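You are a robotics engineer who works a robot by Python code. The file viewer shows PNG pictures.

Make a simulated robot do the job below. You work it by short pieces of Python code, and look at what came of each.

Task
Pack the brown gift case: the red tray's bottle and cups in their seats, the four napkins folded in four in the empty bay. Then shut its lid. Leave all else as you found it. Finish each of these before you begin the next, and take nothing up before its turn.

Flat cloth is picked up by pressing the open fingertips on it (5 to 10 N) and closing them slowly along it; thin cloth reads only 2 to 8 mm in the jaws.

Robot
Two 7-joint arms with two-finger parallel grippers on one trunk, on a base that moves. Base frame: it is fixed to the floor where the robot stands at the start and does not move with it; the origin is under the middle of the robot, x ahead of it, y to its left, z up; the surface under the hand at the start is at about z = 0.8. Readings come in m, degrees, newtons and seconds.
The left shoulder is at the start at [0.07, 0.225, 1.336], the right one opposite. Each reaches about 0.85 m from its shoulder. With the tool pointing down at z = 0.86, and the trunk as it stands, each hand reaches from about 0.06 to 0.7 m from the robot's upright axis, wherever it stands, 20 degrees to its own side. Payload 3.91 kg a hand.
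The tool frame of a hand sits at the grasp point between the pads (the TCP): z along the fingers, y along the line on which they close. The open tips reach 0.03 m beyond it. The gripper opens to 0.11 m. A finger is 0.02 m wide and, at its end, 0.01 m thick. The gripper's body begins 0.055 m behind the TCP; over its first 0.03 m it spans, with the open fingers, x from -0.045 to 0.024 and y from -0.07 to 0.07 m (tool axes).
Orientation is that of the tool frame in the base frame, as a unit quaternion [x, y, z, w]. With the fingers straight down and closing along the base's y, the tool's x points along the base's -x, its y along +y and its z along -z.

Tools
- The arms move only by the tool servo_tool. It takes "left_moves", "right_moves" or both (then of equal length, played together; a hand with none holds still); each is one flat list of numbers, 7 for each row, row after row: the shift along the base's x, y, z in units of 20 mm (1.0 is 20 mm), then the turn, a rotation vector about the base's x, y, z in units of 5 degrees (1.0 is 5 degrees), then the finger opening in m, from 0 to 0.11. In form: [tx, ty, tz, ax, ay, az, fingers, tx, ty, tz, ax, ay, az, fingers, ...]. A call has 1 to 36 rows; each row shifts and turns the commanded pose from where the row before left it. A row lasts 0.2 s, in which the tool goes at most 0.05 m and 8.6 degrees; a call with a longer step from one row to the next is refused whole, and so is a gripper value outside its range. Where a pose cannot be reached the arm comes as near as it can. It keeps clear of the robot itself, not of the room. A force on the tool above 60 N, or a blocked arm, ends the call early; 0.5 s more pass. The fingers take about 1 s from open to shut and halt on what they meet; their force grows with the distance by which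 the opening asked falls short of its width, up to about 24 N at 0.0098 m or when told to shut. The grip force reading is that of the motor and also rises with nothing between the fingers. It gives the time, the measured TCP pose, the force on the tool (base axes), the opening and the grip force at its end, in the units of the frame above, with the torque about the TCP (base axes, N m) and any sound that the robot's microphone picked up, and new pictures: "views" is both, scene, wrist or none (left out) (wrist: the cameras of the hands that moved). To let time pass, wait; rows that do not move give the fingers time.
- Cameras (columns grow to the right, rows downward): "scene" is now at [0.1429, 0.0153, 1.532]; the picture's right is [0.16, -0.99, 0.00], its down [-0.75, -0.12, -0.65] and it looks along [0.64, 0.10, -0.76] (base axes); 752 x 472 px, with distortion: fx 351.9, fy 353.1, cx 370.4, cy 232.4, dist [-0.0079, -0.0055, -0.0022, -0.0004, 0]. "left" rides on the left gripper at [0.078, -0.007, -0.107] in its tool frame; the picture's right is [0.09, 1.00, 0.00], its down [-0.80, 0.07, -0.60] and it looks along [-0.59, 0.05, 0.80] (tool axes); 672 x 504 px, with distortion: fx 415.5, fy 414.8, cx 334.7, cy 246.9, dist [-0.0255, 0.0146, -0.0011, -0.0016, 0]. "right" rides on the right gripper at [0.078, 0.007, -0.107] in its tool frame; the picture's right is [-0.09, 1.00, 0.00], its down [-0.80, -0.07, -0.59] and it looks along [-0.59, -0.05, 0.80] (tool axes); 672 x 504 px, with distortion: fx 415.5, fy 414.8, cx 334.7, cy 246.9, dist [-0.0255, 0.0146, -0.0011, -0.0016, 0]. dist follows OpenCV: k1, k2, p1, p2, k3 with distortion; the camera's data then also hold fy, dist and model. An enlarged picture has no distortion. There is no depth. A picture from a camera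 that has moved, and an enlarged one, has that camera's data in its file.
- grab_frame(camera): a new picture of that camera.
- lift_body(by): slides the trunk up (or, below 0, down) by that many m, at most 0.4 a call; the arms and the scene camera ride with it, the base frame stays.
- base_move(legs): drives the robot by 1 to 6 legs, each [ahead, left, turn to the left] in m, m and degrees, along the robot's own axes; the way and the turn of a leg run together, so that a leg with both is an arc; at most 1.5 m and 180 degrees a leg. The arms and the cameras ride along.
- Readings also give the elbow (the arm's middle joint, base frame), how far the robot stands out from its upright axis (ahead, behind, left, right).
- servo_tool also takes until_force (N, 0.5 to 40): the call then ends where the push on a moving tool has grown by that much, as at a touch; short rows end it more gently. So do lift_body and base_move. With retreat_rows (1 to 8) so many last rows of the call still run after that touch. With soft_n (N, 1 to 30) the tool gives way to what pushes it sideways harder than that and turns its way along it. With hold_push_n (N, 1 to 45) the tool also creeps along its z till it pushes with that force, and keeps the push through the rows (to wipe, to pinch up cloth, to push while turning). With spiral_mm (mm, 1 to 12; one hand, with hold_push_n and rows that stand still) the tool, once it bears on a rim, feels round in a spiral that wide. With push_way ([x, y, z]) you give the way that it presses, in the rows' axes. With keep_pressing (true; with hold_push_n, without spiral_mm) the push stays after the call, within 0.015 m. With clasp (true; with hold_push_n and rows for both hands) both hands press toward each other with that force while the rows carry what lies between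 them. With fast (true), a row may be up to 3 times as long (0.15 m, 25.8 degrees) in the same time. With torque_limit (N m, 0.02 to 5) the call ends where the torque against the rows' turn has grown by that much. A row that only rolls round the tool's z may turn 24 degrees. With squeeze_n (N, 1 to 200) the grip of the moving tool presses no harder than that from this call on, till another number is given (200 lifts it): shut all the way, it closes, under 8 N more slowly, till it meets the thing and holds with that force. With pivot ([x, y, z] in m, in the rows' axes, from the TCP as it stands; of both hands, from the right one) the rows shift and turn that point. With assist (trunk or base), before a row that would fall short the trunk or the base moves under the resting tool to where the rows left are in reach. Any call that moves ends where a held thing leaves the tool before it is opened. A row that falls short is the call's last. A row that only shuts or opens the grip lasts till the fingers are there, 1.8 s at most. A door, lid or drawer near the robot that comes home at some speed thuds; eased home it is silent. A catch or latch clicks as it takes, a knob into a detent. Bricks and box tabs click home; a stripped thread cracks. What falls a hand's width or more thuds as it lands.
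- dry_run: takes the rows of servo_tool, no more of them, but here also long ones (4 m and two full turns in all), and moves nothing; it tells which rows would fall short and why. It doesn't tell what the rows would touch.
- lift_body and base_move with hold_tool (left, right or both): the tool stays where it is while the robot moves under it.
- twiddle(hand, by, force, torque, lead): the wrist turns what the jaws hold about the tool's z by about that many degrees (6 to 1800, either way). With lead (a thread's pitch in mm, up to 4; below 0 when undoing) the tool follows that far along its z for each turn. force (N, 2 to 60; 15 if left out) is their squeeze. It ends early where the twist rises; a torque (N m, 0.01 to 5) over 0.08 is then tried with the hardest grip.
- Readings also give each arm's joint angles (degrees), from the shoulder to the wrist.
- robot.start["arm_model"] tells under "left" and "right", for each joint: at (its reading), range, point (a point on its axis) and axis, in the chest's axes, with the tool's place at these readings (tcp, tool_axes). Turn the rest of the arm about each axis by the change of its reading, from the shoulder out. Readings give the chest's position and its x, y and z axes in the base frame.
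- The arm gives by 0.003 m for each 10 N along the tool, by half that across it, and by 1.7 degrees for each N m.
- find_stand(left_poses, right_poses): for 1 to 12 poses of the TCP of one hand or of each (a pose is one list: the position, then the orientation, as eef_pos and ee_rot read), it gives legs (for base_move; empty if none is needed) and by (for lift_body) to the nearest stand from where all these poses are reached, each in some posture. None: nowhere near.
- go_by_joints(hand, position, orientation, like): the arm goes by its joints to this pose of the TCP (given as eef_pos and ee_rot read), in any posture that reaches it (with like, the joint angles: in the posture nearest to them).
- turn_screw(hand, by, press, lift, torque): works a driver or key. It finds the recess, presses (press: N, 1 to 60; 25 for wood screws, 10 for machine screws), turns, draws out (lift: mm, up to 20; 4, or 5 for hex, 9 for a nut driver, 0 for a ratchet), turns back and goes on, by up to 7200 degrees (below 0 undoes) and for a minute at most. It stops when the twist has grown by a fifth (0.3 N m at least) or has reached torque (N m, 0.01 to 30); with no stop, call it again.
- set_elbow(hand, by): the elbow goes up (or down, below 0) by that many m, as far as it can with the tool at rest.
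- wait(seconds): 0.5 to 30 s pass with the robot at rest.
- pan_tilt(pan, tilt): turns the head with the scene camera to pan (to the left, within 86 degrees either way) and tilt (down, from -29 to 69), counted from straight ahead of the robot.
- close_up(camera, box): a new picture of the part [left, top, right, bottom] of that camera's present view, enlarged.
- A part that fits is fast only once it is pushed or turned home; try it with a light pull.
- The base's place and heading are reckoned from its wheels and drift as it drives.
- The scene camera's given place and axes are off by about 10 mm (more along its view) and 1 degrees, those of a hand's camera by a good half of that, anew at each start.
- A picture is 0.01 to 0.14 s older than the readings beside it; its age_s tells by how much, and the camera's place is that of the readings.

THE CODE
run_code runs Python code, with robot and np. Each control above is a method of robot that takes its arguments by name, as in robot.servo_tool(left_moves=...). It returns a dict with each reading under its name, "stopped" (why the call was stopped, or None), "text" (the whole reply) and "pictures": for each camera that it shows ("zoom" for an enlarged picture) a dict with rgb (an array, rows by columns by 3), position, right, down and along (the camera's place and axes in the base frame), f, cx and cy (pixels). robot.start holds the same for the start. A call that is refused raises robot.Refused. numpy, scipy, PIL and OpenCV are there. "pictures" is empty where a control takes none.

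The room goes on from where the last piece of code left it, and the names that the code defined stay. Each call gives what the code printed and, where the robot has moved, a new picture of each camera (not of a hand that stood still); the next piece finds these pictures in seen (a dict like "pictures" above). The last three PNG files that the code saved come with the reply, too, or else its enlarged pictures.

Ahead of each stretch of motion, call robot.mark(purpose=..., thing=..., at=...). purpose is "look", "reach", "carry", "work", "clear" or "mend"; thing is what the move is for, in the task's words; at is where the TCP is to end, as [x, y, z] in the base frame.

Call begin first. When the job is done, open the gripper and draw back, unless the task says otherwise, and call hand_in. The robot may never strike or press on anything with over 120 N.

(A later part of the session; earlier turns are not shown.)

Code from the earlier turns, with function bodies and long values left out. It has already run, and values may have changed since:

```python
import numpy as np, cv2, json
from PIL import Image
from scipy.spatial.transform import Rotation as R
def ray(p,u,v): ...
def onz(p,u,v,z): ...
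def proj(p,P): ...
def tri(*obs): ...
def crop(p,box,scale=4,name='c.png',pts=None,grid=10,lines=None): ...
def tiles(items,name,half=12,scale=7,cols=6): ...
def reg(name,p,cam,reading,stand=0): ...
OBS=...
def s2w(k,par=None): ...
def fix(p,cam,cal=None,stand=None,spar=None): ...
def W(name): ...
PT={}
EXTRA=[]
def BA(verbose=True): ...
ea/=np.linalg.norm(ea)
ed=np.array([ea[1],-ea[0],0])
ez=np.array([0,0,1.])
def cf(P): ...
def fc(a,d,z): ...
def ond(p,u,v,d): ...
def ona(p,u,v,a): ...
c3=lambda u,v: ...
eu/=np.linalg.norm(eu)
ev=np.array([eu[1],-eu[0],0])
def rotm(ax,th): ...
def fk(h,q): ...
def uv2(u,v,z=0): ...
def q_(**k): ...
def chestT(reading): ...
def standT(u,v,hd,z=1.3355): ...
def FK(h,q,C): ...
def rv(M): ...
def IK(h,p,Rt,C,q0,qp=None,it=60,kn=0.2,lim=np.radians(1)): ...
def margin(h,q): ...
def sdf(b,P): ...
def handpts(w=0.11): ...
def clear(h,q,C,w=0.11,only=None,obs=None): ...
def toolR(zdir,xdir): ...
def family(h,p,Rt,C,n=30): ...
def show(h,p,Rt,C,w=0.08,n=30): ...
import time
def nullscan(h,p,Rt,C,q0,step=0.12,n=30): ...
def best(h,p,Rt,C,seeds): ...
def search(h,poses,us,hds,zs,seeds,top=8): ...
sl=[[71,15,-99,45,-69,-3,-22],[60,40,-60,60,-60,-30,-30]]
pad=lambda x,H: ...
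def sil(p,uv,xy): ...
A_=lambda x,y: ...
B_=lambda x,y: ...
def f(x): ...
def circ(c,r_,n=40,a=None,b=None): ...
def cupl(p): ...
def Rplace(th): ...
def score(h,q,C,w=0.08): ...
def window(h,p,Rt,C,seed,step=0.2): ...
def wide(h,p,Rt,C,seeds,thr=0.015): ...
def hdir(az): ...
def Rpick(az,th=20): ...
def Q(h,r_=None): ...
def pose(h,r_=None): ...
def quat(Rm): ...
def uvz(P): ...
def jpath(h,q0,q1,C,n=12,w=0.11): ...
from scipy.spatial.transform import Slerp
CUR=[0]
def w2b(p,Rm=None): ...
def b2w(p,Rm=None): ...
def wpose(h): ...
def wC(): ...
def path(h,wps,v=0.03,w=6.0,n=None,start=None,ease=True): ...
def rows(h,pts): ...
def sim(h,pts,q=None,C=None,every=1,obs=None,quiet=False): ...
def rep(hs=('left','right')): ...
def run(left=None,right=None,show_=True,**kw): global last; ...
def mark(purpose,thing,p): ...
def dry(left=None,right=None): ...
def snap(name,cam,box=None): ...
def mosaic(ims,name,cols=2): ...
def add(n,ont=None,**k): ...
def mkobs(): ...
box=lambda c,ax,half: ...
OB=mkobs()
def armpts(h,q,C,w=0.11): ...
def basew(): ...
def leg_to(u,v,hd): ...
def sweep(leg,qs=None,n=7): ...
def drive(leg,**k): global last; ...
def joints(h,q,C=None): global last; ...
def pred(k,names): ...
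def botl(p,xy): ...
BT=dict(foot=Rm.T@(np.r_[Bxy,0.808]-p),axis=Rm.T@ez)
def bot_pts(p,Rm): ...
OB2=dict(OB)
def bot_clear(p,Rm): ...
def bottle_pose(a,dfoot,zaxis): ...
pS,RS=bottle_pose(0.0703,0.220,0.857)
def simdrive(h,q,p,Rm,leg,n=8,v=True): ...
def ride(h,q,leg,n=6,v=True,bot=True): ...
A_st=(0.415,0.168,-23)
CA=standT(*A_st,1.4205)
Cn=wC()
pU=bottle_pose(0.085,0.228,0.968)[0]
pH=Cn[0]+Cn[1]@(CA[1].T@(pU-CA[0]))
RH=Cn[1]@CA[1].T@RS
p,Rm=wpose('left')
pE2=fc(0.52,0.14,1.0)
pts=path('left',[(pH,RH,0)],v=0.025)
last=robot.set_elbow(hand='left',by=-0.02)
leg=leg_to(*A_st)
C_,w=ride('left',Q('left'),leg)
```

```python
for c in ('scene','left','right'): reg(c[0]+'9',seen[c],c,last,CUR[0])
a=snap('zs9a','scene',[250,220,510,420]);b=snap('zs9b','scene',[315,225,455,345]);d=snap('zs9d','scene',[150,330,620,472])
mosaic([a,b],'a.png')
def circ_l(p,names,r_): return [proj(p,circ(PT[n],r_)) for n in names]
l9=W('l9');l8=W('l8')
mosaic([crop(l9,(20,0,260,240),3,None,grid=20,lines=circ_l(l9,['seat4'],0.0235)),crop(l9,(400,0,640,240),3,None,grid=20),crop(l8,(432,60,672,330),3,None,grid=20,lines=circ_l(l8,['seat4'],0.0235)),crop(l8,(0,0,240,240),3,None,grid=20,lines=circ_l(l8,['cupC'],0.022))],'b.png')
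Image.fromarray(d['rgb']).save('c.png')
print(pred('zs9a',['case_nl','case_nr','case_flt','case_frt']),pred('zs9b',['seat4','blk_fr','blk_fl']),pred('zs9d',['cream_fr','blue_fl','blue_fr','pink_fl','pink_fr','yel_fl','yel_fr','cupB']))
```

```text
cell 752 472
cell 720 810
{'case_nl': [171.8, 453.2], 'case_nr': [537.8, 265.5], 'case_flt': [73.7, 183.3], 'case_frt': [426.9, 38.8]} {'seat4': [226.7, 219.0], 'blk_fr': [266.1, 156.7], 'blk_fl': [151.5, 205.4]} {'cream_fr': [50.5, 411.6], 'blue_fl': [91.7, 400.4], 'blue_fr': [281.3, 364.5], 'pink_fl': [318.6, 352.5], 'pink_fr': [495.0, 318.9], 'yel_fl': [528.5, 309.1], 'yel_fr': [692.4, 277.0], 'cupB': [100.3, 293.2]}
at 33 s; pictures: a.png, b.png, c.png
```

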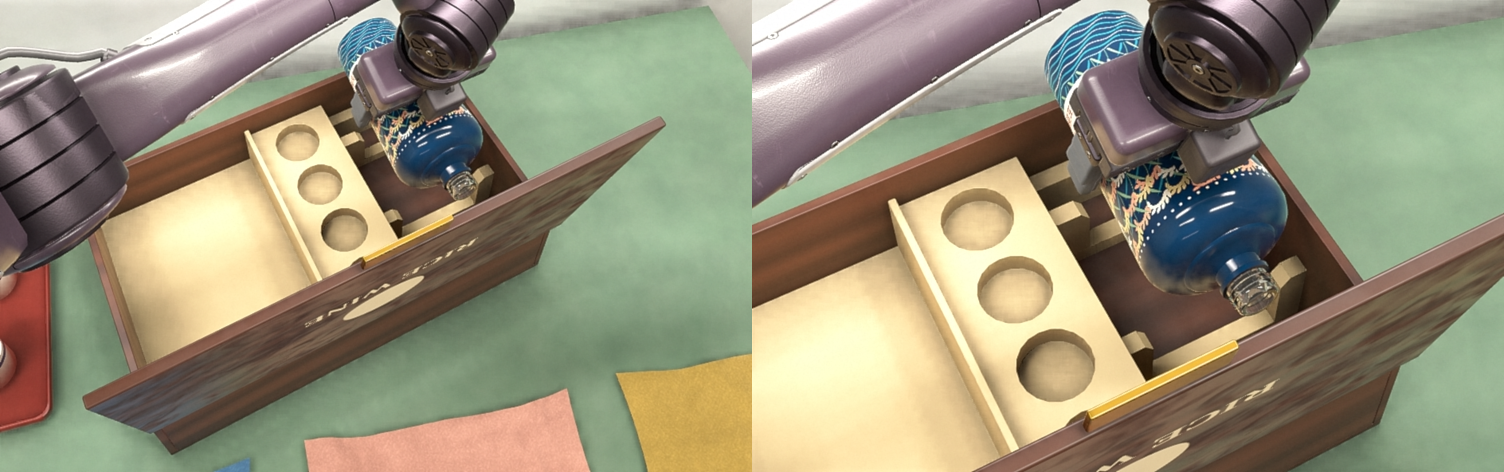

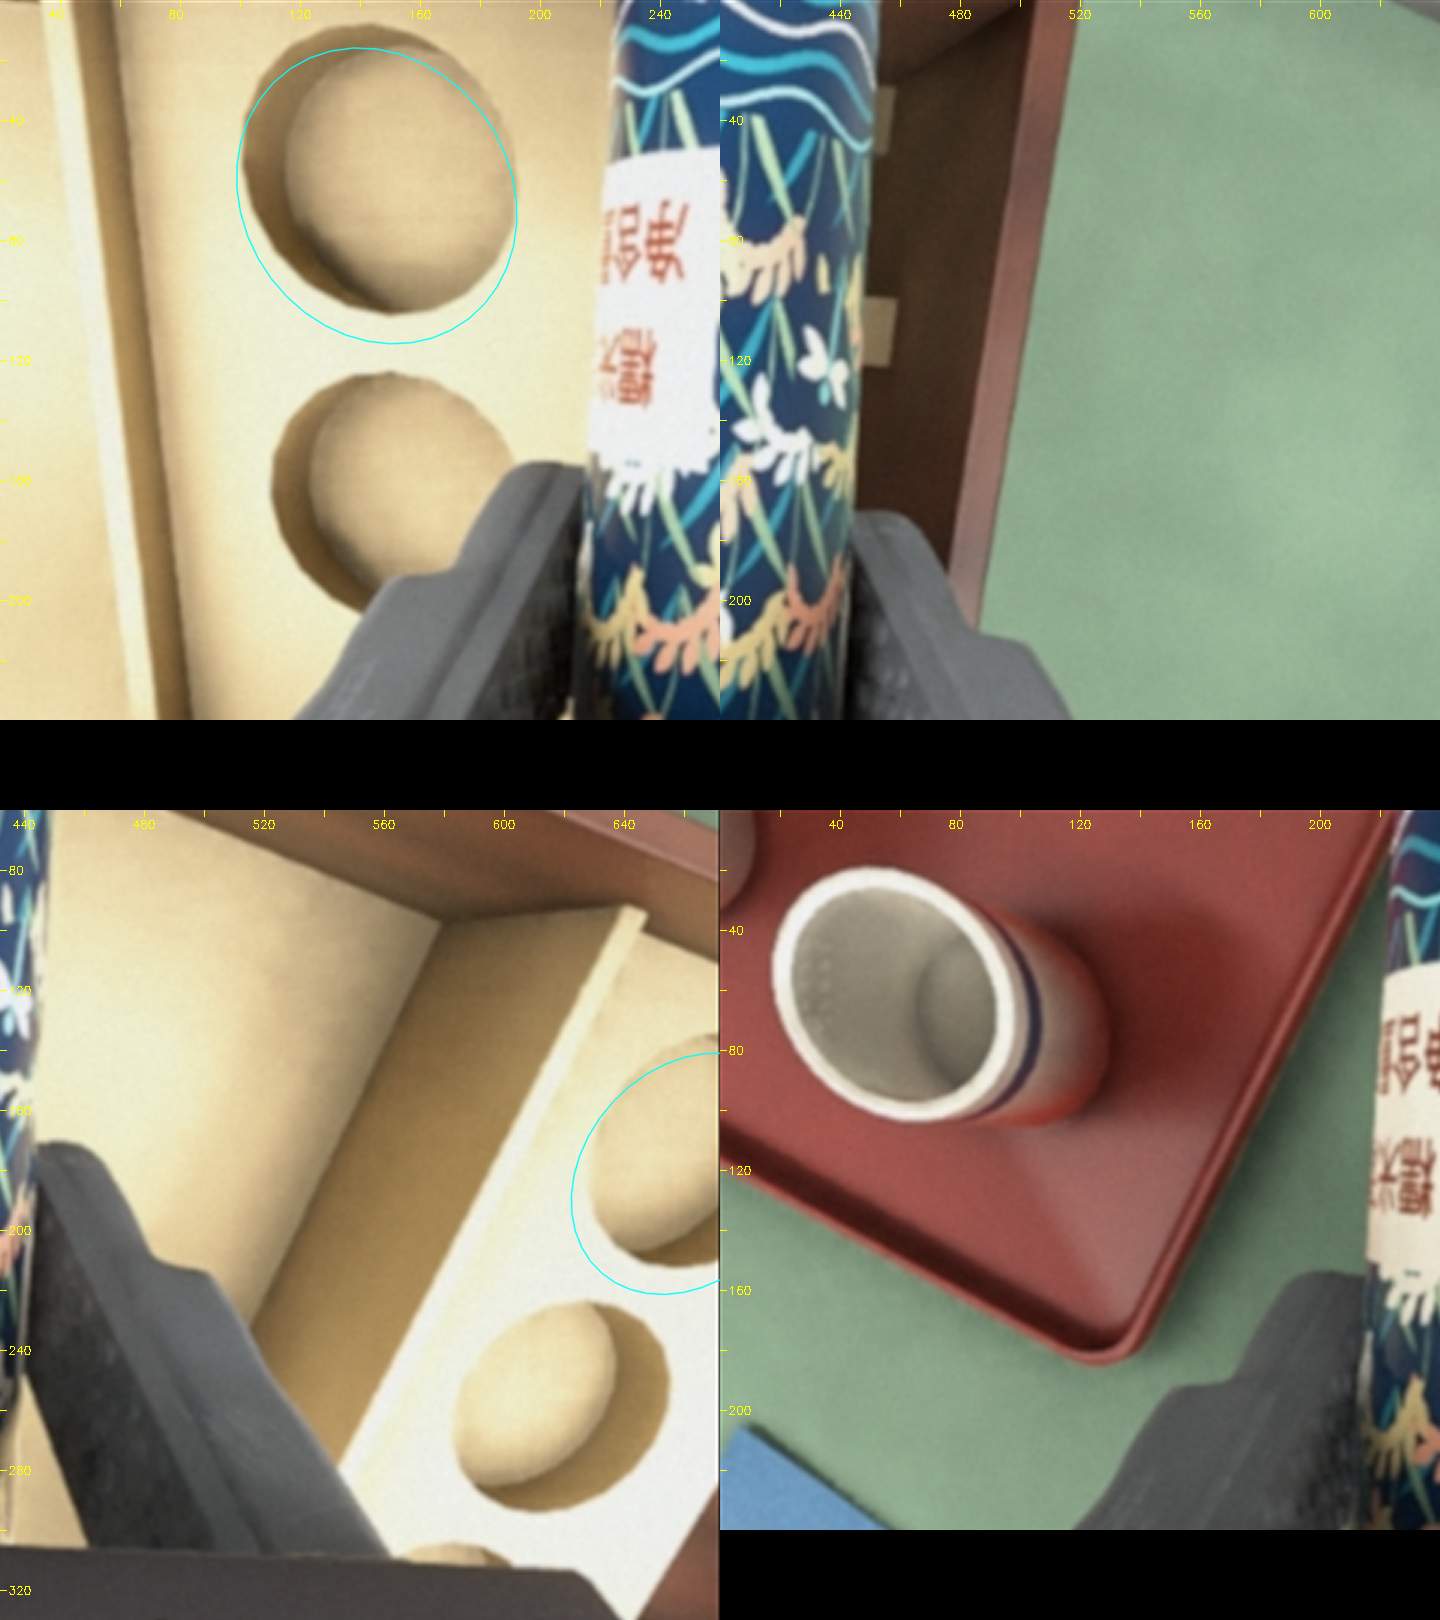

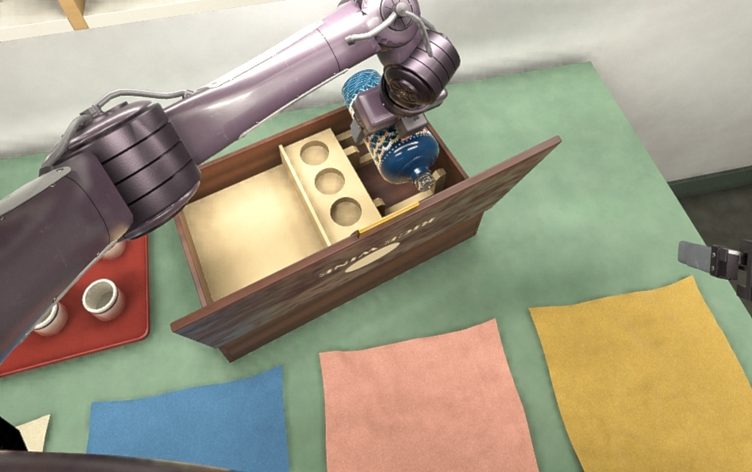

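```python
from scipy.ndimage import map_coordinates,gaussian_filter
from scipy.optimize import minimize
def fitcirc(k,c,r_,rng=0.007,sign=0,fitr=True,mask=None,n=90,ax=None):
    p=W(k);img=gaussian_filter(p['rgb'].astype(float),(0.7,0.7,0));H,Wd=img.shape[:2];g=img.mean(2) if sign==0 else img[...,1:].mean(2)
    t=np.linspace(0,2*np.pi,n,endpoint=False);a,b=ax if ax is not None else (np.array([1.,0,0]),np.array([0,1.,0]));D=np.cos(t)[:,None]*a+np.sin(t)[:,None]*b
    dr=max(0.0005,0.9*np.linalg.norm(np.array(c)-p['position'])/p['f'])
    def sc(x):
        cc=np.array(c)+x[0]*a+x[1]*b;R_=r_+(x[2] if len(x)>2 else 0)
        A=proj(p,cc+(R_-dr)*D);B=proj(p,cc+(R_+dr)*D);ok=(B[:,0]>1)&(B[:,0]<Wd-2)&(B[:,1]>1)&(B[:,1]<H-2)
        if mask is not None: ok&=mask(B)
        d=map_coordinates(g,B[:,::-1].T,order=1,mode='nearest')-map_coordinates(g,A[:,::-1].T,order=1,mode='nearest')
        d=np.abs(d) if sign==0 else np.maximum(sign*d,0)
        return -(np.sqrt(d+4)*ok).sum()/n
    gs=np.arange(-rng,rng+1e-6,0.0007);x=min(([i,j] for i in gs for j in gs),key=sc)
    x0=np.array(list(x)+([0] if fitr else []),float)
    so=minimize(sc,x0,method='Nelder-Mead',options=dict(initial_simplex=np.vstack([x0,x0+0.0005*np.eye(len(x0))]),xatol=2e-5,fatol=1e-4))
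    cc=np.array(c)+so.x[0]*a+so.x[1]*b;return cc,r_+(so.x[2] if fitr else 0),proj(p,cc)[0]
def ctiles(items,name,cols=4,size=300):
    ims=[]
    for k,cc,r_ in items:
        p=W(k);L=proj(p,circ(cc,r_));u,v=L.mean(0);hf=np.ptp(L,axis=0).max()*0.7;hf=int(hf)+1
        o=crop(p,(int(u)-hf,int(v)-hf,int(u)+hf,int(v)+hf),size/(2*hf),None,grid=0,lines=[L]);cv2.putText(o,k,(3,14),0,0.5,(255,0,255),1);ims.append(o)
    mosaic(ims,name,cols)
SE={4:PT['seat4'].copy(),3:fc(0.176,0.1485,PT['seat4'][2]),2:fc(0.176,0.093,PT['seat4'][2])}
items=[];NEW=[]
for k,i in (('l9',4),('l9',3),('l8',3),('zs9b',4),('zs9b',3),('zs9b',2),('zs5c',4),('zs5c',3),('zr1',4),('zr1',3)):
    cc,r_,uv=fitcirc(k,SE[i],0.0235,sign=1);print(k,i,cf(cc),round(r_,4));items.append((k,cc,r_));NEW.append(('seat%d'%i,k,uv))
for k,n in (('l8','cupC'),('zs9d','cupB')):
    cc,r_,uv=fitcirc(k,PT[n],0.022,sign=-1);print(k,n,cc-PT[n],round(r_,4));items.append((k,cc,r_));NEW.append((n,k,uv))
ctiles(items,'a.png')
```

```text
l9 4 [0.1756 0.2083 0.8761] 0.0228
l9 3 [0.1751 0.153  0.8761] 0.0227
l8 3 [0.1759 0.1537 0.8761] 0.0228
zs9b 4 [0.1771 0.2049 0.8761] 0.0229
zs9b 3 [0.1767 0.1492 0.8761] 0.023
zs9b 2 [0.1762 0.0934 0.8761] 0.023
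zs5c 4 [0.176  0.2046 0.8761] 0.0229
zs5c 3 [0.1758 0.1489 0.8761] 0.023
zr1 4 [0.1762 0.2048 0.8761] 0.023
zr1 3 [0.1761 0.1491 0.8761] 0.0229
l8 cupC [-0.007 -0.007  0.   ] 0.022
zs9d cupB [-0.0013  0.0023  0.    ] 0.0227
cell 300 300
at 33 s; pictures: a.png
```

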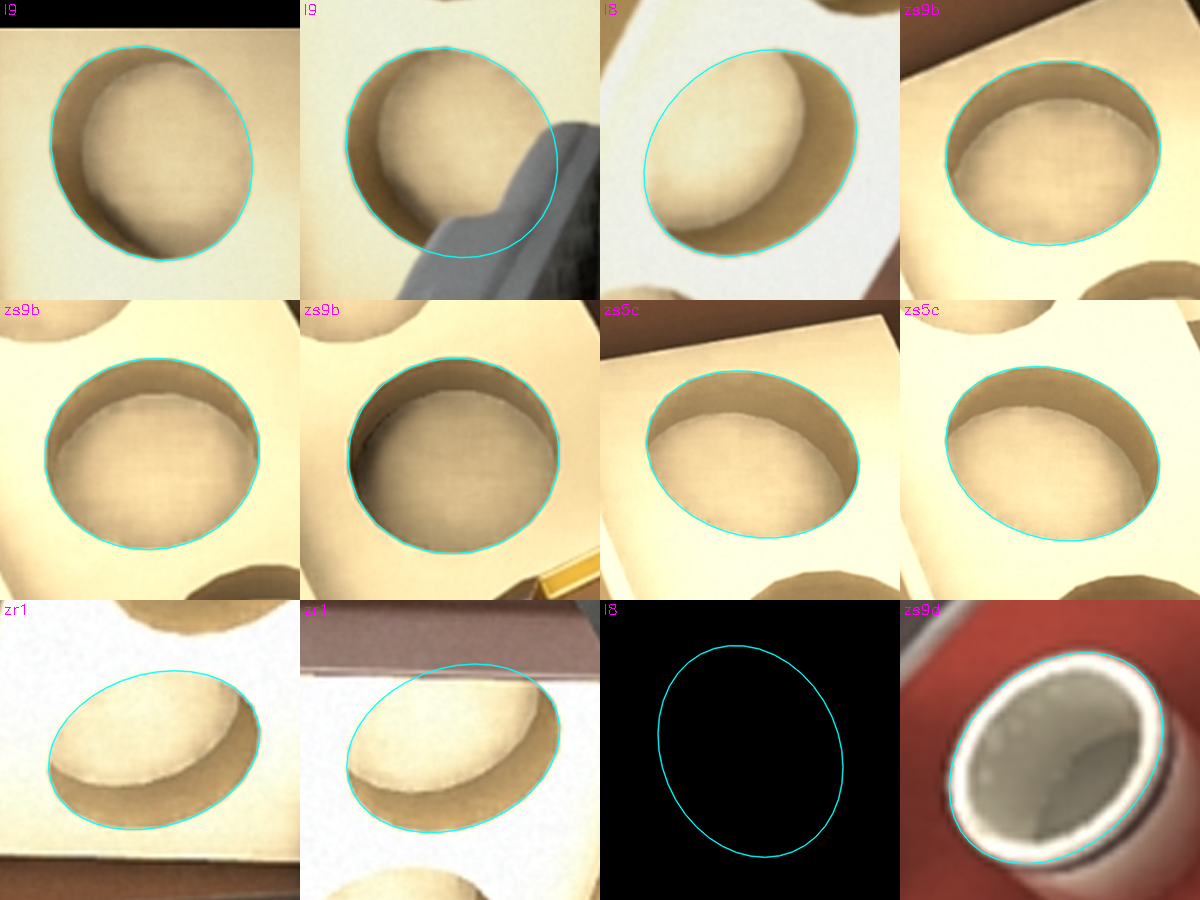

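```python
cc,r_,uv=fitcirc('l8',PT['cupB'],0.022,sign=-1);print(cc-PT['cupB'],r_)
NEW=[n for n in NEW if n[:2]!=('cupC','l8')]+[('cupB','l8',uv)]
for n,k,uv in NEW: add(n,**{k:tuple(uv)})
for k,ns in (('zl1','ABC'),('zl3b','ABCD'),('zs5b','ABCD'),('zb','A')):
    for n in ns:
        cc,r_,uv=fitcirc(k,PT['cup'+n],0.0218,sign=-1,rng=0.003);add('cup'+n,**{k:tuple(uv)});print(k,n,((cc-PT['cup'+n])*1000).round(1),round(r_,4))
for n,uv in dict(case_nl=(171,454),case_nr=(539,265)).items(): add(n,zs9a=uv)
add('blk_fr',zs9b=(266,157))
for n,uv in dict(cream_fr=(51,414),blue_fl=(92,402),blue_fr=(283,365),pink_fl=(319,353),pink_fr=(496,319),yel_fl=(529,309),yel_fr=(694,277)).items(): add(n,zs9d=uv)
add('div_l',l8=(640,92),zs5c=(79,121),zs9b=(136,202));add('bay_fr',l8=(579,96.5),zs5c=(61.5,203),zs9b=(144,250))
add('blue_fr',l8=(8,204.5));add('crad_rn',l9=(456.5,122),zs5c=(629,170));add('crad_rf',l9=(459,99),zs5c=(616,148))
PT['seat2']=SE[2].copy();PT['seat3']=SE[3].copy()
EXTRA[:]=[lambda P,zt:[(P['seat2'][2]-P['seat4'][2])/0.0002,(P['seat3'][2]-P['seat4'][2])/0.0002,(P['blk_fr'][2]-P['seat4'][2])/0.0005]+[(P['cup'+k][2]-P['cupA'][2])/0.0002 for k in 'BCD']+[(P['case_flt'][2]-P['case_frt'][2])/0.0005]]
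OBS.pop('blk_fl')
T=BA()
for n in ('case_nr','case_nl','case_frt','case_flt','seat4','seat3','seat2','blk_fr','notch_r','notch_l','ch_r','ch_l','crad_rn','crad_rf','div_l','bay_fr'): print(n,cf(PT[n]))
for n in ('cupA','cupB','cupC','cupD','bot_top'): print(n,PT[n])
print(T);rep(['left'])
```

```text
[ 0.0028 -0.0014  0.    ] 0.021954431273981504
zl1 A [0.2 0.1 0. ] 0.0221
zl1 B [-0.1 -0.1  0. ] 0.0221
zl1 C [-0.2 -0.4  0. ] 0.0221
zl3b A [0.8 0.3 0. ] 0.0221
zl3b B [0.6 0.  0. ] 0.022
zl3b C [ 0.8 -0.3  0. ] 0.0221
zl3b D [1.2 0.2 0. ] 0.0221
zs5b A [0.8 0.9 0. ] 0.0221
zs5b B [0.5 0.6 0. ] 0.0221
zs5b C [0.9 0.5 0. ] 0.0221
zs5b D [1.2 0.8 0. ] 0.0221
zb A [0.7 0.8 0. ] 0.0222
scene [-4.9  0.1 -7.8] [-0.05 -1.06  0.28] sd [0.8 0.8 0.6] [0.06 0.06 0.03]
left [ 0.6  4.5 -1.5] [-0.09  0.53  0.73] sd [0.3 0.4 0.5] [0.07 0.05 0.05]
right [-1.3  3.7  2.2] [-0.63 -0.65  0.13] sd [0.3 0.4 0.6] [0.08 0.06 0.08]
table 0.8032 0.001 cost 1549.8 stands {0: array([0., 0., 0.]), 1: array([ 0.28, -2.75,  0.17]), 2: array([ 2.92, -1.28, -0.14])}
big [('blue_fr', 'l0', array([ 3.6, -0.8])), ('blue_fr', 'zs9d', array([-3.2,  0.5])), ('blue_fr', 'l8', array([463.1, 274.8])), ('cupB', 'l8', array([-2.3, -0.3])), ('bot_top', 'zl4', array([-2.6, -0.3])), ('bay_fr', 'zs9b', array([ 0.9, -2.9]))]
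case_nr [0.0009 0.0025 0.8027]
case_nl [0.3983 0.0023 0.8037]
case_frt [0.0014 0.246  0.9098]
case_flt [0.3986 0.2442 0.9097]
seat4 [0.1761 0.2094 0.8754]
seat3 [0.1759 0.1537 0.8754]
seat2 [0.176  0.0974 0.8754]
blk_fr [0.1339 0.2401 0.8754]
notch_r [0.0324 0.1881 0.8197]
notch_l [0.1069 0.1875 0.8207]
ch_r [0.0319 0.189  0.8555]
ch_l [0.1069 0.1891 0.8542]
crad_rn [0.0067 0.1894 0.8623]
crad_rf [0.0066 0.2021 0.8607]
div_l [0.2227 0.2402 0.8856]
bay_fr [0.223  0.241  0.8314]
cupA [0.8662 0.4735 0.8517]
cupB [0.84   0.3974 0.8517]
cupC [0.9252 0.3689 0.8517]
cupD [0.9514 0.4444 0.8516]
bot_top [0.9406 0.5527 1.0017]
{'fnm': array([ 0.0094, -0.0556,  0.0292]), 'ffm': array([-0.0095, -0.0556,  0.0292]), 'fnp': array([0.0094, 0.0556, 0.0292]), 'ffp': array([-0.0095,  0.0556,  0.0292]), 'sc0': array([ 0.0229, -0.046 , -0.0645]), 'sc1': array([ 0.023 , -0.0252, -0.0645]), 'sc2': array([ 0.0229,  0.0253, -0.0643]), 'sc3': array([ 0.023 ,  0.046 , -0.0645])}
t 33.2 stopped None chest z 1.4204
left uvz [0.259 0.746 0.981] case [0.0808 0.1505 0.9809] F [0.1, -0.7, -4.9] T [0.06, -0.06, -0.03] w 0.0794 gf 23.7 
   q [51.0, 8.3, -55.3, 55.7, -71.5, -64.7, -30.1] elb [0.527 0.557 1.241] [(0.06, 'shelf', 'upper'), (0.077, 'lid', 'upper')]
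at 33 s; pictures: none, as the robot has not moved
```

```python
OBS['blue_fr'].pop('l8');add('blue_fl',l8=(8,204.5));OBS['bay_fr'].pop('zs9b')
T=BA()
for n in ('case_nr','case_nl','case_frt','case_flt','seat4','seat3','seat2','blk_fr','notch_r','notch_l','ch_r','ch_l','crad_rn','crad_rf','div_l','bay_fr'): print(n,cf(PT[n]))
for n in ('cupA','cupB','cupC','cupD','bot_top'): print(n,PT[n])
l9=W('l9')
for n in ('seat4','seat3','crad_rn','crad_rf'): print(n,(cf(onz(l9,*OBS[n]['l9'],PT[n][2]))-cf(PT[n]))*1000)
print('wall inner/outer',[cf(onz(l9,*uv,0.909)) for uv in ((503,10),(519,10),(479,180),(490,180))])
c=W('zs9b');print('near cradle',[cf(onz(c,*uv,0.863)) for uv in ((545,257),(555,273),(388,332),(397,348))])
crop(c,(340,220,620,400),4,'a.png',grid=10)
```

```text
scene [-5.2 -0.2 -7.7] [-0.1  -1.01  0.28] sd [0.8 0.7 0.6] [0.06 0.06 0.03]
left [ 0.6  4.6 -1.4] [-0.04  0.46  0.77] sd [0.3 0.4 0.5] [0.07 0.05 0.05]
right [-1.3  3.8  2.2] [-0.56 -0.65  0.15] sd [0.3 0.4 0.6] [0.08 0.06 0.08]
table 0.8035 0.001 cost 69.5 stands {0: array([0., 0., 0.]), 1: array([ 0.63, -2.53,  0.13]), 2: array([ 2.76, -1.56, -0.16])}
big [('bot_top', 'zl4', array([-2.4, -0.3]))]
case_nr [0.0007 0.0017 0.803 ]
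case_nl [0.3977 0.0017 0.804 ]
case_frt [0.0008 0.2449 0.91  ]
case_flt [0.3978 0.2435 0.9098]
seat4 [0.1759 0.2093 0.8749]
seat3 [0.1757 0.1536 0.8749]
seat2 [0.1753 0.0969 0.8749]
blk_fr [0.1335 0.2395 0.8751]
notch_r [0.0322 0.187  0.8201]
notch_l [0.1066 0.1865 0.8211]
ch_r [0.0317 0.1879 0.8558]
ch_l [0.1066 0.1882 0.8545]
crad_rn [0.0062 0.1891 0.8616]
crad_rf [0.0061 0.2019 0.86  ]
div_l [0.2217 0.2405 0.8841]
bay_fr [0.2209 0.242  0.8278]
cupA [0.866  0.4728 0.8512]
cupB [0.8404 0.3973 0.8512]
cupC [0.925  0.3682 0.8512]
cupD [0.9512 0.4437 0.8511]
bot_top [0.9408 0.5521 1.0012]
seat4 [0.0867 0.1098 0.    ]
seat3 [0.1516 0.1314 0.    ]
crad_rn [0.0535 0.0264 0.    ]
crad_rf [0.1132 0.0567 0.    ]
wall inner/outer [array([0.0077, 0.2365, 0.909 ]), array([0.0005, 0.2371, 0.909 ]), array([0.0063, 0.1616, 0.909 ]), array([0.0008, 0.162 , 0.909 ])]
near cradle [array([0.0065, 0.0986, 0.863 ]), array([0.0072, 0.0862, 0.863 ]), array([0.1182, 0.098 , 0.863 ]), array([0.1184, 0.0863, 0.863 ])]
at 33 s; pictures: a.png
```

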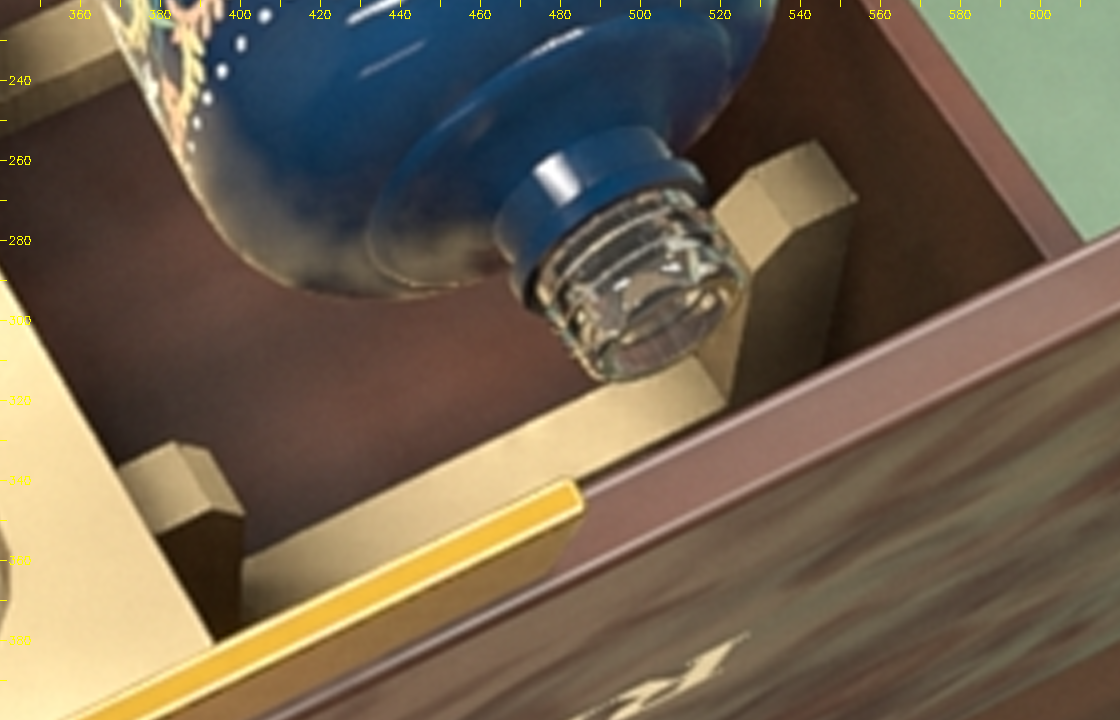

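```python
def bot_lines(pc,p,Rm):
    ax=Rm@BT['axis'];y=Rm[:,1];x=np.cross(y,ax);f0=p+Rm@BT['foot']
    return [proj(pc,circ(f0+h_*ax,r_,a=x,b=y)) for h_,r_ in ((0.003,0.0325),(0.142,0.0435),(0.192,0.012))]
p,Rm=wpose('left')
crop(W('zs9b'),(270,0,600,340),2.5,'a.png',grid=0,lines=bot_lines(W('zs9b'),p,Rm))
pS,RS=bottle_pose(0.0697,0.2245,0.856)
pA=pS+0.055*ez
pts=path('left',[(pS+0.085*ez,RS,0),(pA,RS,0)],v=0.012)
print(len(pts),sim('left',[(a,b,0.08) for a,b,g in pts],every=3)[1],min(bot_clear(a,b) for a,b,g in pts),dry(left=pts))
sim('left',[(a,b,0.08) for a,b,g in pts]+[(pS,RS,0.08)],every=30)
```

```text
0 [0.255 0.744 0.977] [ 51   8 -56  54 -69 -64 -32] e0.000 elb [0.519 0.556 1.243] (0.059, 'shelf', 'upper') (0.045, 'wr', 'hand')
3 [0.246 0.74  0.95 ] [ 51   6 -60  49 -61 -61 -36] e0.000 elb [0.51  0.551 1.24 ] (0.064, 'shelf', 'upper') (0.019, 'wr', 'hand')
6 [0.246 0.74  0.926] [ 51   5 -63  46 -55 -58 -39] e0.000 elb [0.505 0.547 1.238] (0.065, 'lid', 'upper') (0.011, 'wr', 'hand')
7 (0.011, 'wr', 'hand') (0.001, 'wf') every row is in reach
0 [0.255 0.744 0.977] [ 51   8 -56  54 -69 -64 -32] e0.000 elb [0.519 0.556 1.243] (0.059, 'shelf', 'upper') (0.045, 'wr', 'hand')
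7 [0.246 0.74  0.871] [ 50  -1 -69  32 -43 -50 -48] e0.000 elb [0.48  0.532 1.233] (0.048, 'lid', 'upper') (0.002, 'wr', 'hand')
at 33 s; pictures: scene, a.png
```

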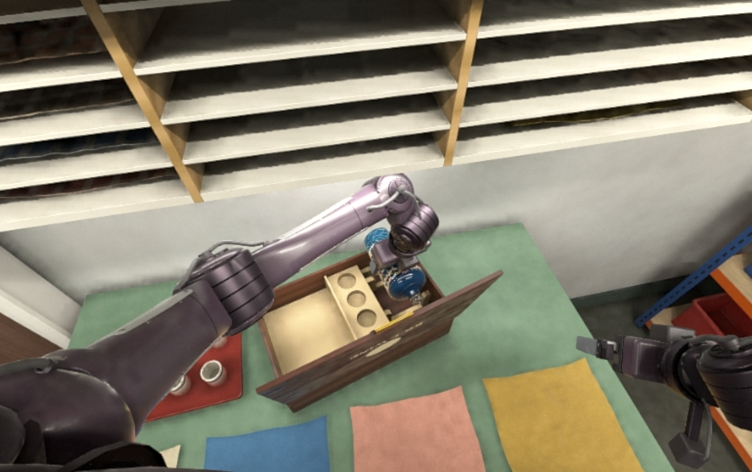

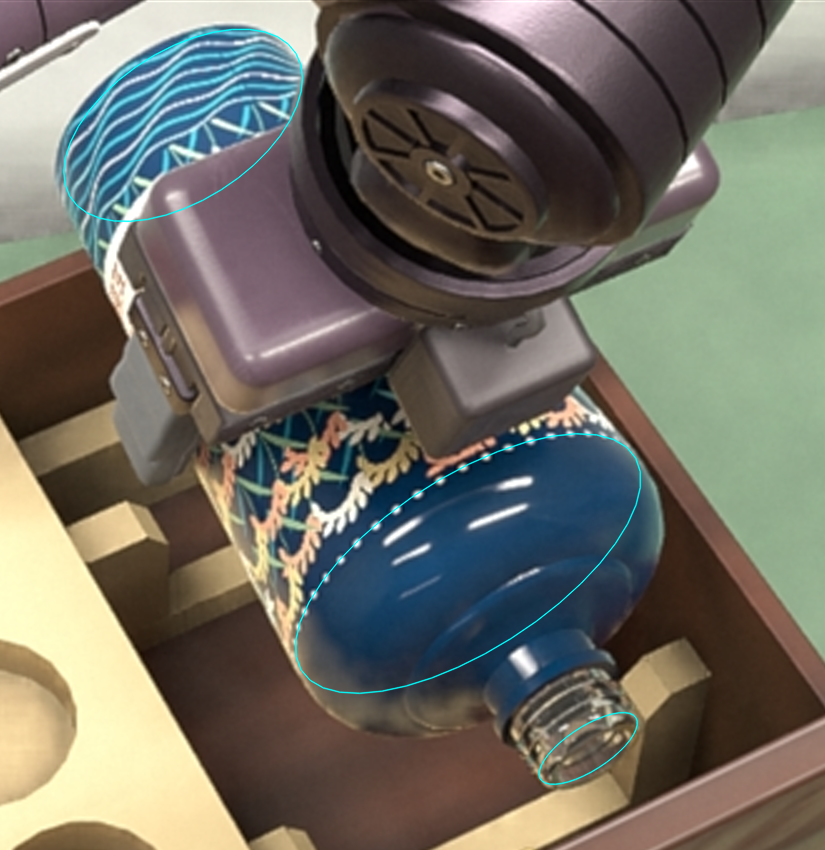

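```python
mark('carry','bottle',pS)
run(left=pts)
p,Rm=wpose('left')
if last['stopped'] is None and np.linalg.norm(p-pA)<0.003:
    F1=last['left_wrist_force']
    pts=path('left',[(pS-0.004*ez,RS,0)],v=0.005,ease=False)
    run(left=pts,until_force=6)
    print('above seat mm',(wpose('left')[0]-pS)*1000)
```

```text
t 35.6 stopped None chest z 1.4204
left uvz [0.248 0.74  0.928] case [0.0718 0.1423 0.9277] F [-0.7, 0.0, -5.2] T [0.01, -0.22, -0.09] w 0.0794 gf 23.4 
   q [50.4, 5.6, -63.1, 47.6, -56.8, -58.7, -37.9] elb [0.514 0.548 1.236] [(0.065, 'lid', 'upper'), (0.068, 'shelf', 'upper')]
  >> left joints allow a turn about the tool's z of: [190.0, -230.0]
   err mm [0.5 2.  1.5] deg [-0.1  0.1  0.2]
t 38.9 stopped stopped in row 13 (left hand): the force on the tool changed by as much as was asked; the commanded pose now lies on the row's line, as far along as the tool got chest z 1.4204
left uvz [0.245 0.741 0.871] case [0.0689 0.1426 0.8711] F [-0.4, -1.0, -3.6] T [0.1, -0.15, -0.04] w 0.0794 gf 24.2 
   q [49.9, -0.1, -69.2, 33.4, -43.4, -50.6, -46.8] elb [0.487 0.533 1.233] [(0.049, 'lid', 'upper'), (0.058, 'tab', 'fore')]
  >> left joints allow a turn about the tool's z of: [180.0, -180.0]
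  >> stopped in row 13 (left hand): the force on the tool changed by as much as was asked; the commanded pose now lies on the row's line, as far along as the tool got
   err mm [ 0.5 -0.9  3.9] deg [-0.1  0.1  0.2]
above seat mm [ 0.5377 -0.8593 -0.1187]
at 39 s; pictures: scene, left
```

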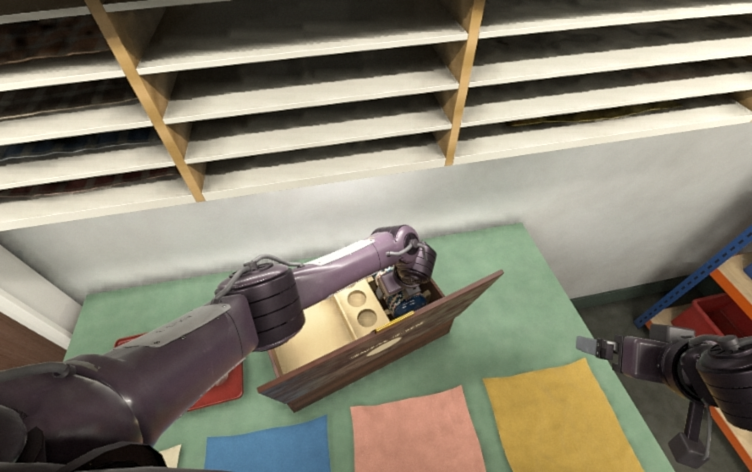

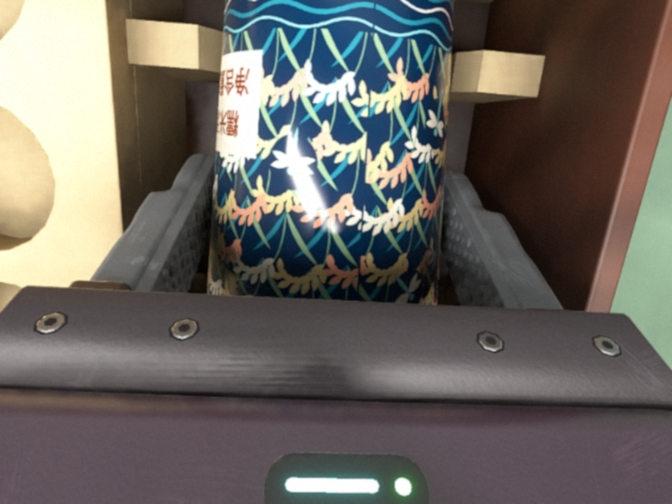

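```python
def mkobs():
    la=np.radians(12.5);lu=np.cos(la)*ez-np.sin(la)*ed;ln=np.cos(la)*ed+np.sin(la)*ez
    o={'lid':box(fc(0.199,0.002,0.909)+0.122*lu-0.0045*ln,[ea,ln,lu],[0.2,0.0045,0.123]),
    'tab':box(fc(0.199,0.002,0.909)+0.255*lu-0.003*ln,[ea,ln,lu],[0.04,0.004,0.015]),
    'shelf':box(uv2(0.43,0.77,1.345+0.3),[eu,ev,ez],[0.635,0.165,0.3]),
    'wall':box(uv2(0.4,1.02,1.2),[eu,ev,ez],[2,0.1,1.2]),
    'table':box(uv2(0.43,0.566,0.7835),[eu,ev,ez],[0.625,0.347,0.02]),
    'wr':box(fc(0.004,0.123,0.857),[ea,ed,ez],[0.003,0.122,0.053]),'wl':box(fc(0.3945,0.123,0.857),[ea,ed,ez],[0.003,0.122,0.053]),
    'wn':box(fc(0.199,0.005,0.857),[ea,ed,ez],[0.199,0.003,0.053]),'wf':box(fc(0.199,0.242,0.857),[ea,ed,ez],[0.199,0.003,0.053])}
    return o
OB.update(mkobs());OB2.update(OB)
print('lid check',[round(float(sdf(OB['lid'],PT[n][None])[0]),4) for n in('lid_lt','lid_rt')],cf(PT['lid_lt']),cf(PT['lid_rt']))
def handpts(w=0.11):
    pts=[];rad=[]
    for y in (-1,1):
        for z_ in np.linspace(-0.05,0.025,6):
            for x in (-0.005,0.005): pts.append([x,y*(w/2+(0.005 if z_>0 else 0.009)),z_]);rad.append(0.0055 if z_>0 else 0.008)
    for x in (-0.014,0.014):
        for y in np.linspace(-0.046,0.046,5):
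            for z_ in (-0.065,-0.09,-0.11): pts.append([x,y,z_]);rad.append(0.011)
    for y in (-0.01,0.01):
        for z_ in (-0.062,-0.08): pts.append([-0.037,y,z_]);rad.append(0.009)
    pts.append([0.085,0,-0.118]);rad.append(0.03)
    pts.append([0.05,0,-0.135]);rad.append(0.025)
    return np.array(pts),np.array(rad)
SD={1:0.0415,2:0.0974,3:0.1535,4:0.2094};TH={1:-5,2:5,3:10,4:15}
def cup_tcp(rim,th):
    Rm=Rplace(th);return np.array(rim)-(0.017-0.01*abs(np.sin(np.radians(th))))*ez-0.03*Rm[:,2]+0.008*np.tan(np.radians(th))*ed,Rm
ps=[]
for i in (1,4):
    p_,R_=cup_tcp(fc(0.176,SD[i],0.9),TH[i]);ps+=[(p_,R_),(p_+0.035*ez,R_)]
p_,R_=cup_tcp(fc(0.40,0.09,0.967),TH[1]);ps+=[(p_,R_)]
p_,R_=cup_tcp(PT['cupB'],TH[1]);ps+=[(p_,R_)]
p_,R_=cup_tcp(PT['cupD'],TH[4]);ps+=[(p_,R_)]
res=[]
for u in (0.5,0.55,0.6,0.65):
  for v,hd in ((0.12,-20),(0.165,-20),(0.165,-10),(0.12,-35),(0.165,-35),(0.15,-50)):
    for zc in (1.34,1.42):
        C=standT(u,v,hd,zc)
        w=[wide('left',p,Rt,C,[[50,11,-73,43,-51,-48,-33]]+sl,thr=0.025) for p,Rt in ps]
        res.append((u,v,hd,zc,[tuple(float(x) for x in a) for a in w]))
for r_ in sorted(res,key=lambda r:-min(a[0] for a in r[4])-0.01*sum(a[0] for a in r[4]))[:8]: print(r_)
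```

```text
lid check [-0.0007, 0.0023] [ 0.3983 -0.0561  1.146 ] [-0.0005 -0.0585  1.1489]
(0.5, 0.12, -20, 1.42, [(21.0, 1.23, 1.35), (18.0, 1.23, 1.35), (7.0, 1.26, 1.28), (13.0, 1.22, 1.3), (2.0, 1.3, 1.32), (27.0, 1.13, 1.35), (26.0, 1.15, 1.36)])
(0.5, 0.12, -20, 1.34, [(13.0, 1.23, 1.35), (4.0, 1.27, 1.3), (13.0, 1.16, 1.25), (25.0, 1.15, 1.32), (2.0, 1.3, 1.32), (16.0, 1.19, 1.34), (28.0, 1.07, 1.34)])
(0.5, 0.12, -35, 1.42, [(11.0, 1.19, 1.28), (2.0, 1.26, 1.27), (15.0, 1.18, 1.28), (14.0, 1.18, 1.27), (2.0, 1.29, 1.3), (22.0, 1.15, 1.34), (22.0, 1.2, 1.36)])
(0.5, 0.165, -20, 1.42, [(12.0, 1.2, 1.29), (4.0, 1.25, 1.28), (25.0, 1.19, 1.31), (16.0, 1.19, 1.28), (1.0, 1.29, 1.29), (23.0, 1.13, 1.32), (23.0, 1.15, 1.35)])
(0.55, 0.12, -35, 1.42, [(14.0, 1.2, 1.3), (8.0, 1.2, 1.29), (16.0, 1.2, 1.29), (17.0, 1.19, 1.29), (1.0, 1.29, 1.29), (21.0, 1.14, 1.32), (21.0, 1.18, 1.35)])
(0.5, 0.165, -10, 1.34, [(12.0, 1.23, 1.34), (4.0, 1.27, 1.3), (12.0, 1.15, 1.25), (18.0, 1.14, 1.27), (1.0, 1.29, 1.29), (13.0, 1.19, 1.33), (28.0, 1.06, 1.34)])
(0.5, 0.12, -35, 1.34, [(4.0, 1.23, 1.27), (1.0, 1.27, 1.27), (19.0, 1.1, 1.27), (10.0, 1.13, 1.27), (1.0, 1.3, 1.3), (24.0, 1.19, 1.33), (29.0, 1.26, 1.33)])
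(0.5, 0.165, -35, 1.42, [(6.0, 1.2, 1.26), (1.0, 1.26, 1.26), (17.0, 1.15, 1.25), (16.0, 1.15, 1.25), (1.0, 1.29, 1.29), (15.0, 1.16, 1.32), (12.0, 1.23, 1.35)])
at 39 s; pictures: none, as the robot has not moved
```

```python
TH={1:-4,2:8,3:15,4:22};ORDER=[('B',1),('C',2),('A',3),('D',4)]
def Rlean(th,ph): return rotm(ed,np.radians(ph)*np.sign(np.cross(ed,ez)@ea))@Rplace(th)
def trip(cn,i,thT,phT,g=0.05):
    pp,Rp=cup_tcp(PT['cup'+cn],TH[i]);ps_,_=cup_tcp(fc(0.176,SD[i],0.9),TH[i]);RT=Rlean(max(thT,TH[i]),phT);dT=0.14
    go=[(pp+0.06*ez,Rp,g),(fc(0.44,0.5*(dT+cf(pp)[1]),0.977),RT,g),(fc(0.34,dT,0.972),RT,g),(ps_+0.04*ez+0.02*ea,Rp,g),(ps_+0.025*ez,Rp,g)]
    return pp,Rp,ps_,go
def cycle(C,q,thT,phT,v=False):
    worst=(9,);mq=99;st_=(fc(0.34,0.14,0.972),Rlean(thT,phT),0.06);q,_=IK('left',st_[0],st_[1],C,q);el=[]
    for cn,i in ORDER:
        pp,Rp,ps_,go=trip(cn,i,thT,phT)
        P1=path('left',[go[1],go[0],(pp,Rp,0.06)],start=st_,v=0.04,w=8);P2=path('left',go+[(ps_,Rp,0.05)],start=(pp,Rp,0.05),v=0.04,w=8);P3=path('left',[go[4],go[3],go[2]],start=(ps_,Rp,0.05),v=0.04,w=8);st_=go[2]
        for j,(p,Rm,g) in enumerate(P1+P2+P3):
            q,e=IK('left',p,Rm,C,q,it=8);P,r_,lab=armpts('left',q,C,g);m=np.array([l_ in('upper','fore','wrist') for l_ in lab])
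            c=min((round(float((sdf(OB[n],P[m])-r_[m]).min()),3),n,cn,j) for n in('lid','tab','shelf'))
            if e>0.002: c=(-e,'reach',cn,j)
            worst=min(worst,c);mq=min(mq,margin('left',q).min())
            if v and j%3==0: print(cn,j,cf(p).round(3),np.degrees(q).round(),uvz(FK('left',q,C)[2][3]),c[:2],clear('left',q,C,g,'hand')[0])
    return worst,round(mq)
t0=time.time();res=[]
for stn in ((0.5,0.12,-20),(0.5,0.14,-20),(0.46,0.14,-15),(0.55,0.14,-25),(0.55,0.12,-32),(0.5,0.1,-28),(0.45,0.1,-20)):
    for thT,phT in ((20,0),(20,15),(10,25)):
        C=standT(*stn,1.4204);res.append((cycle(C,Q('left'),thT,phT),stn,thT,phT))
for r_ in sorted(res,key=lambda r:-r[0][0][0])[:12]: print(r_)
print(time.time()-t0)
```

```text
(((0.05, 'lid', 'B', 25), 3), (0.5, 0.14, -20), 10, 25)
(((0.05, 'lid', 'B', 25), 3), (0.46, 0.14, -15), 10, 25)
(((0.05, 'lid', 'B', 25), 4), (0.45, 0.1, -20), 10, 25)
(((0.049, 'shelf', 'C', 5), 5), (0.55, 0.14, -25), 10, 25)
(((0.049, 'shelf', 'C', 4), 4), (0.5, 0.1, -28), 10, 25)
(((0.047, 'lid', 'B', 29), 1), (0.5, 0.14, -20), 20, 15)
(((0.047, 'tab', 'B', 28), 1), (0.46, 0.14, -15), 20, 0)
(((0.047, 'lid', 'B', 29), 1), (0.46, 0.14, -15), 20, 15)
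(((0.047, 'lid', 'B', 29), 3), (0.5, 0.1, -28), 20, 15)
(((0.047, 'tab', 'B', 28), 1), (0.45, 0.1, -20), 20, 0)
(((0.047, 'lid', 'B', 29), 3), (0.45, 0.1, -20), 20, 15)
(((0.044, 'shelf', 'D', 29), 5), (0.5, 0.12, -20), 10, 25)
2.5869109630584717
at 39 s; pictures: none, as the robot has not moved
```

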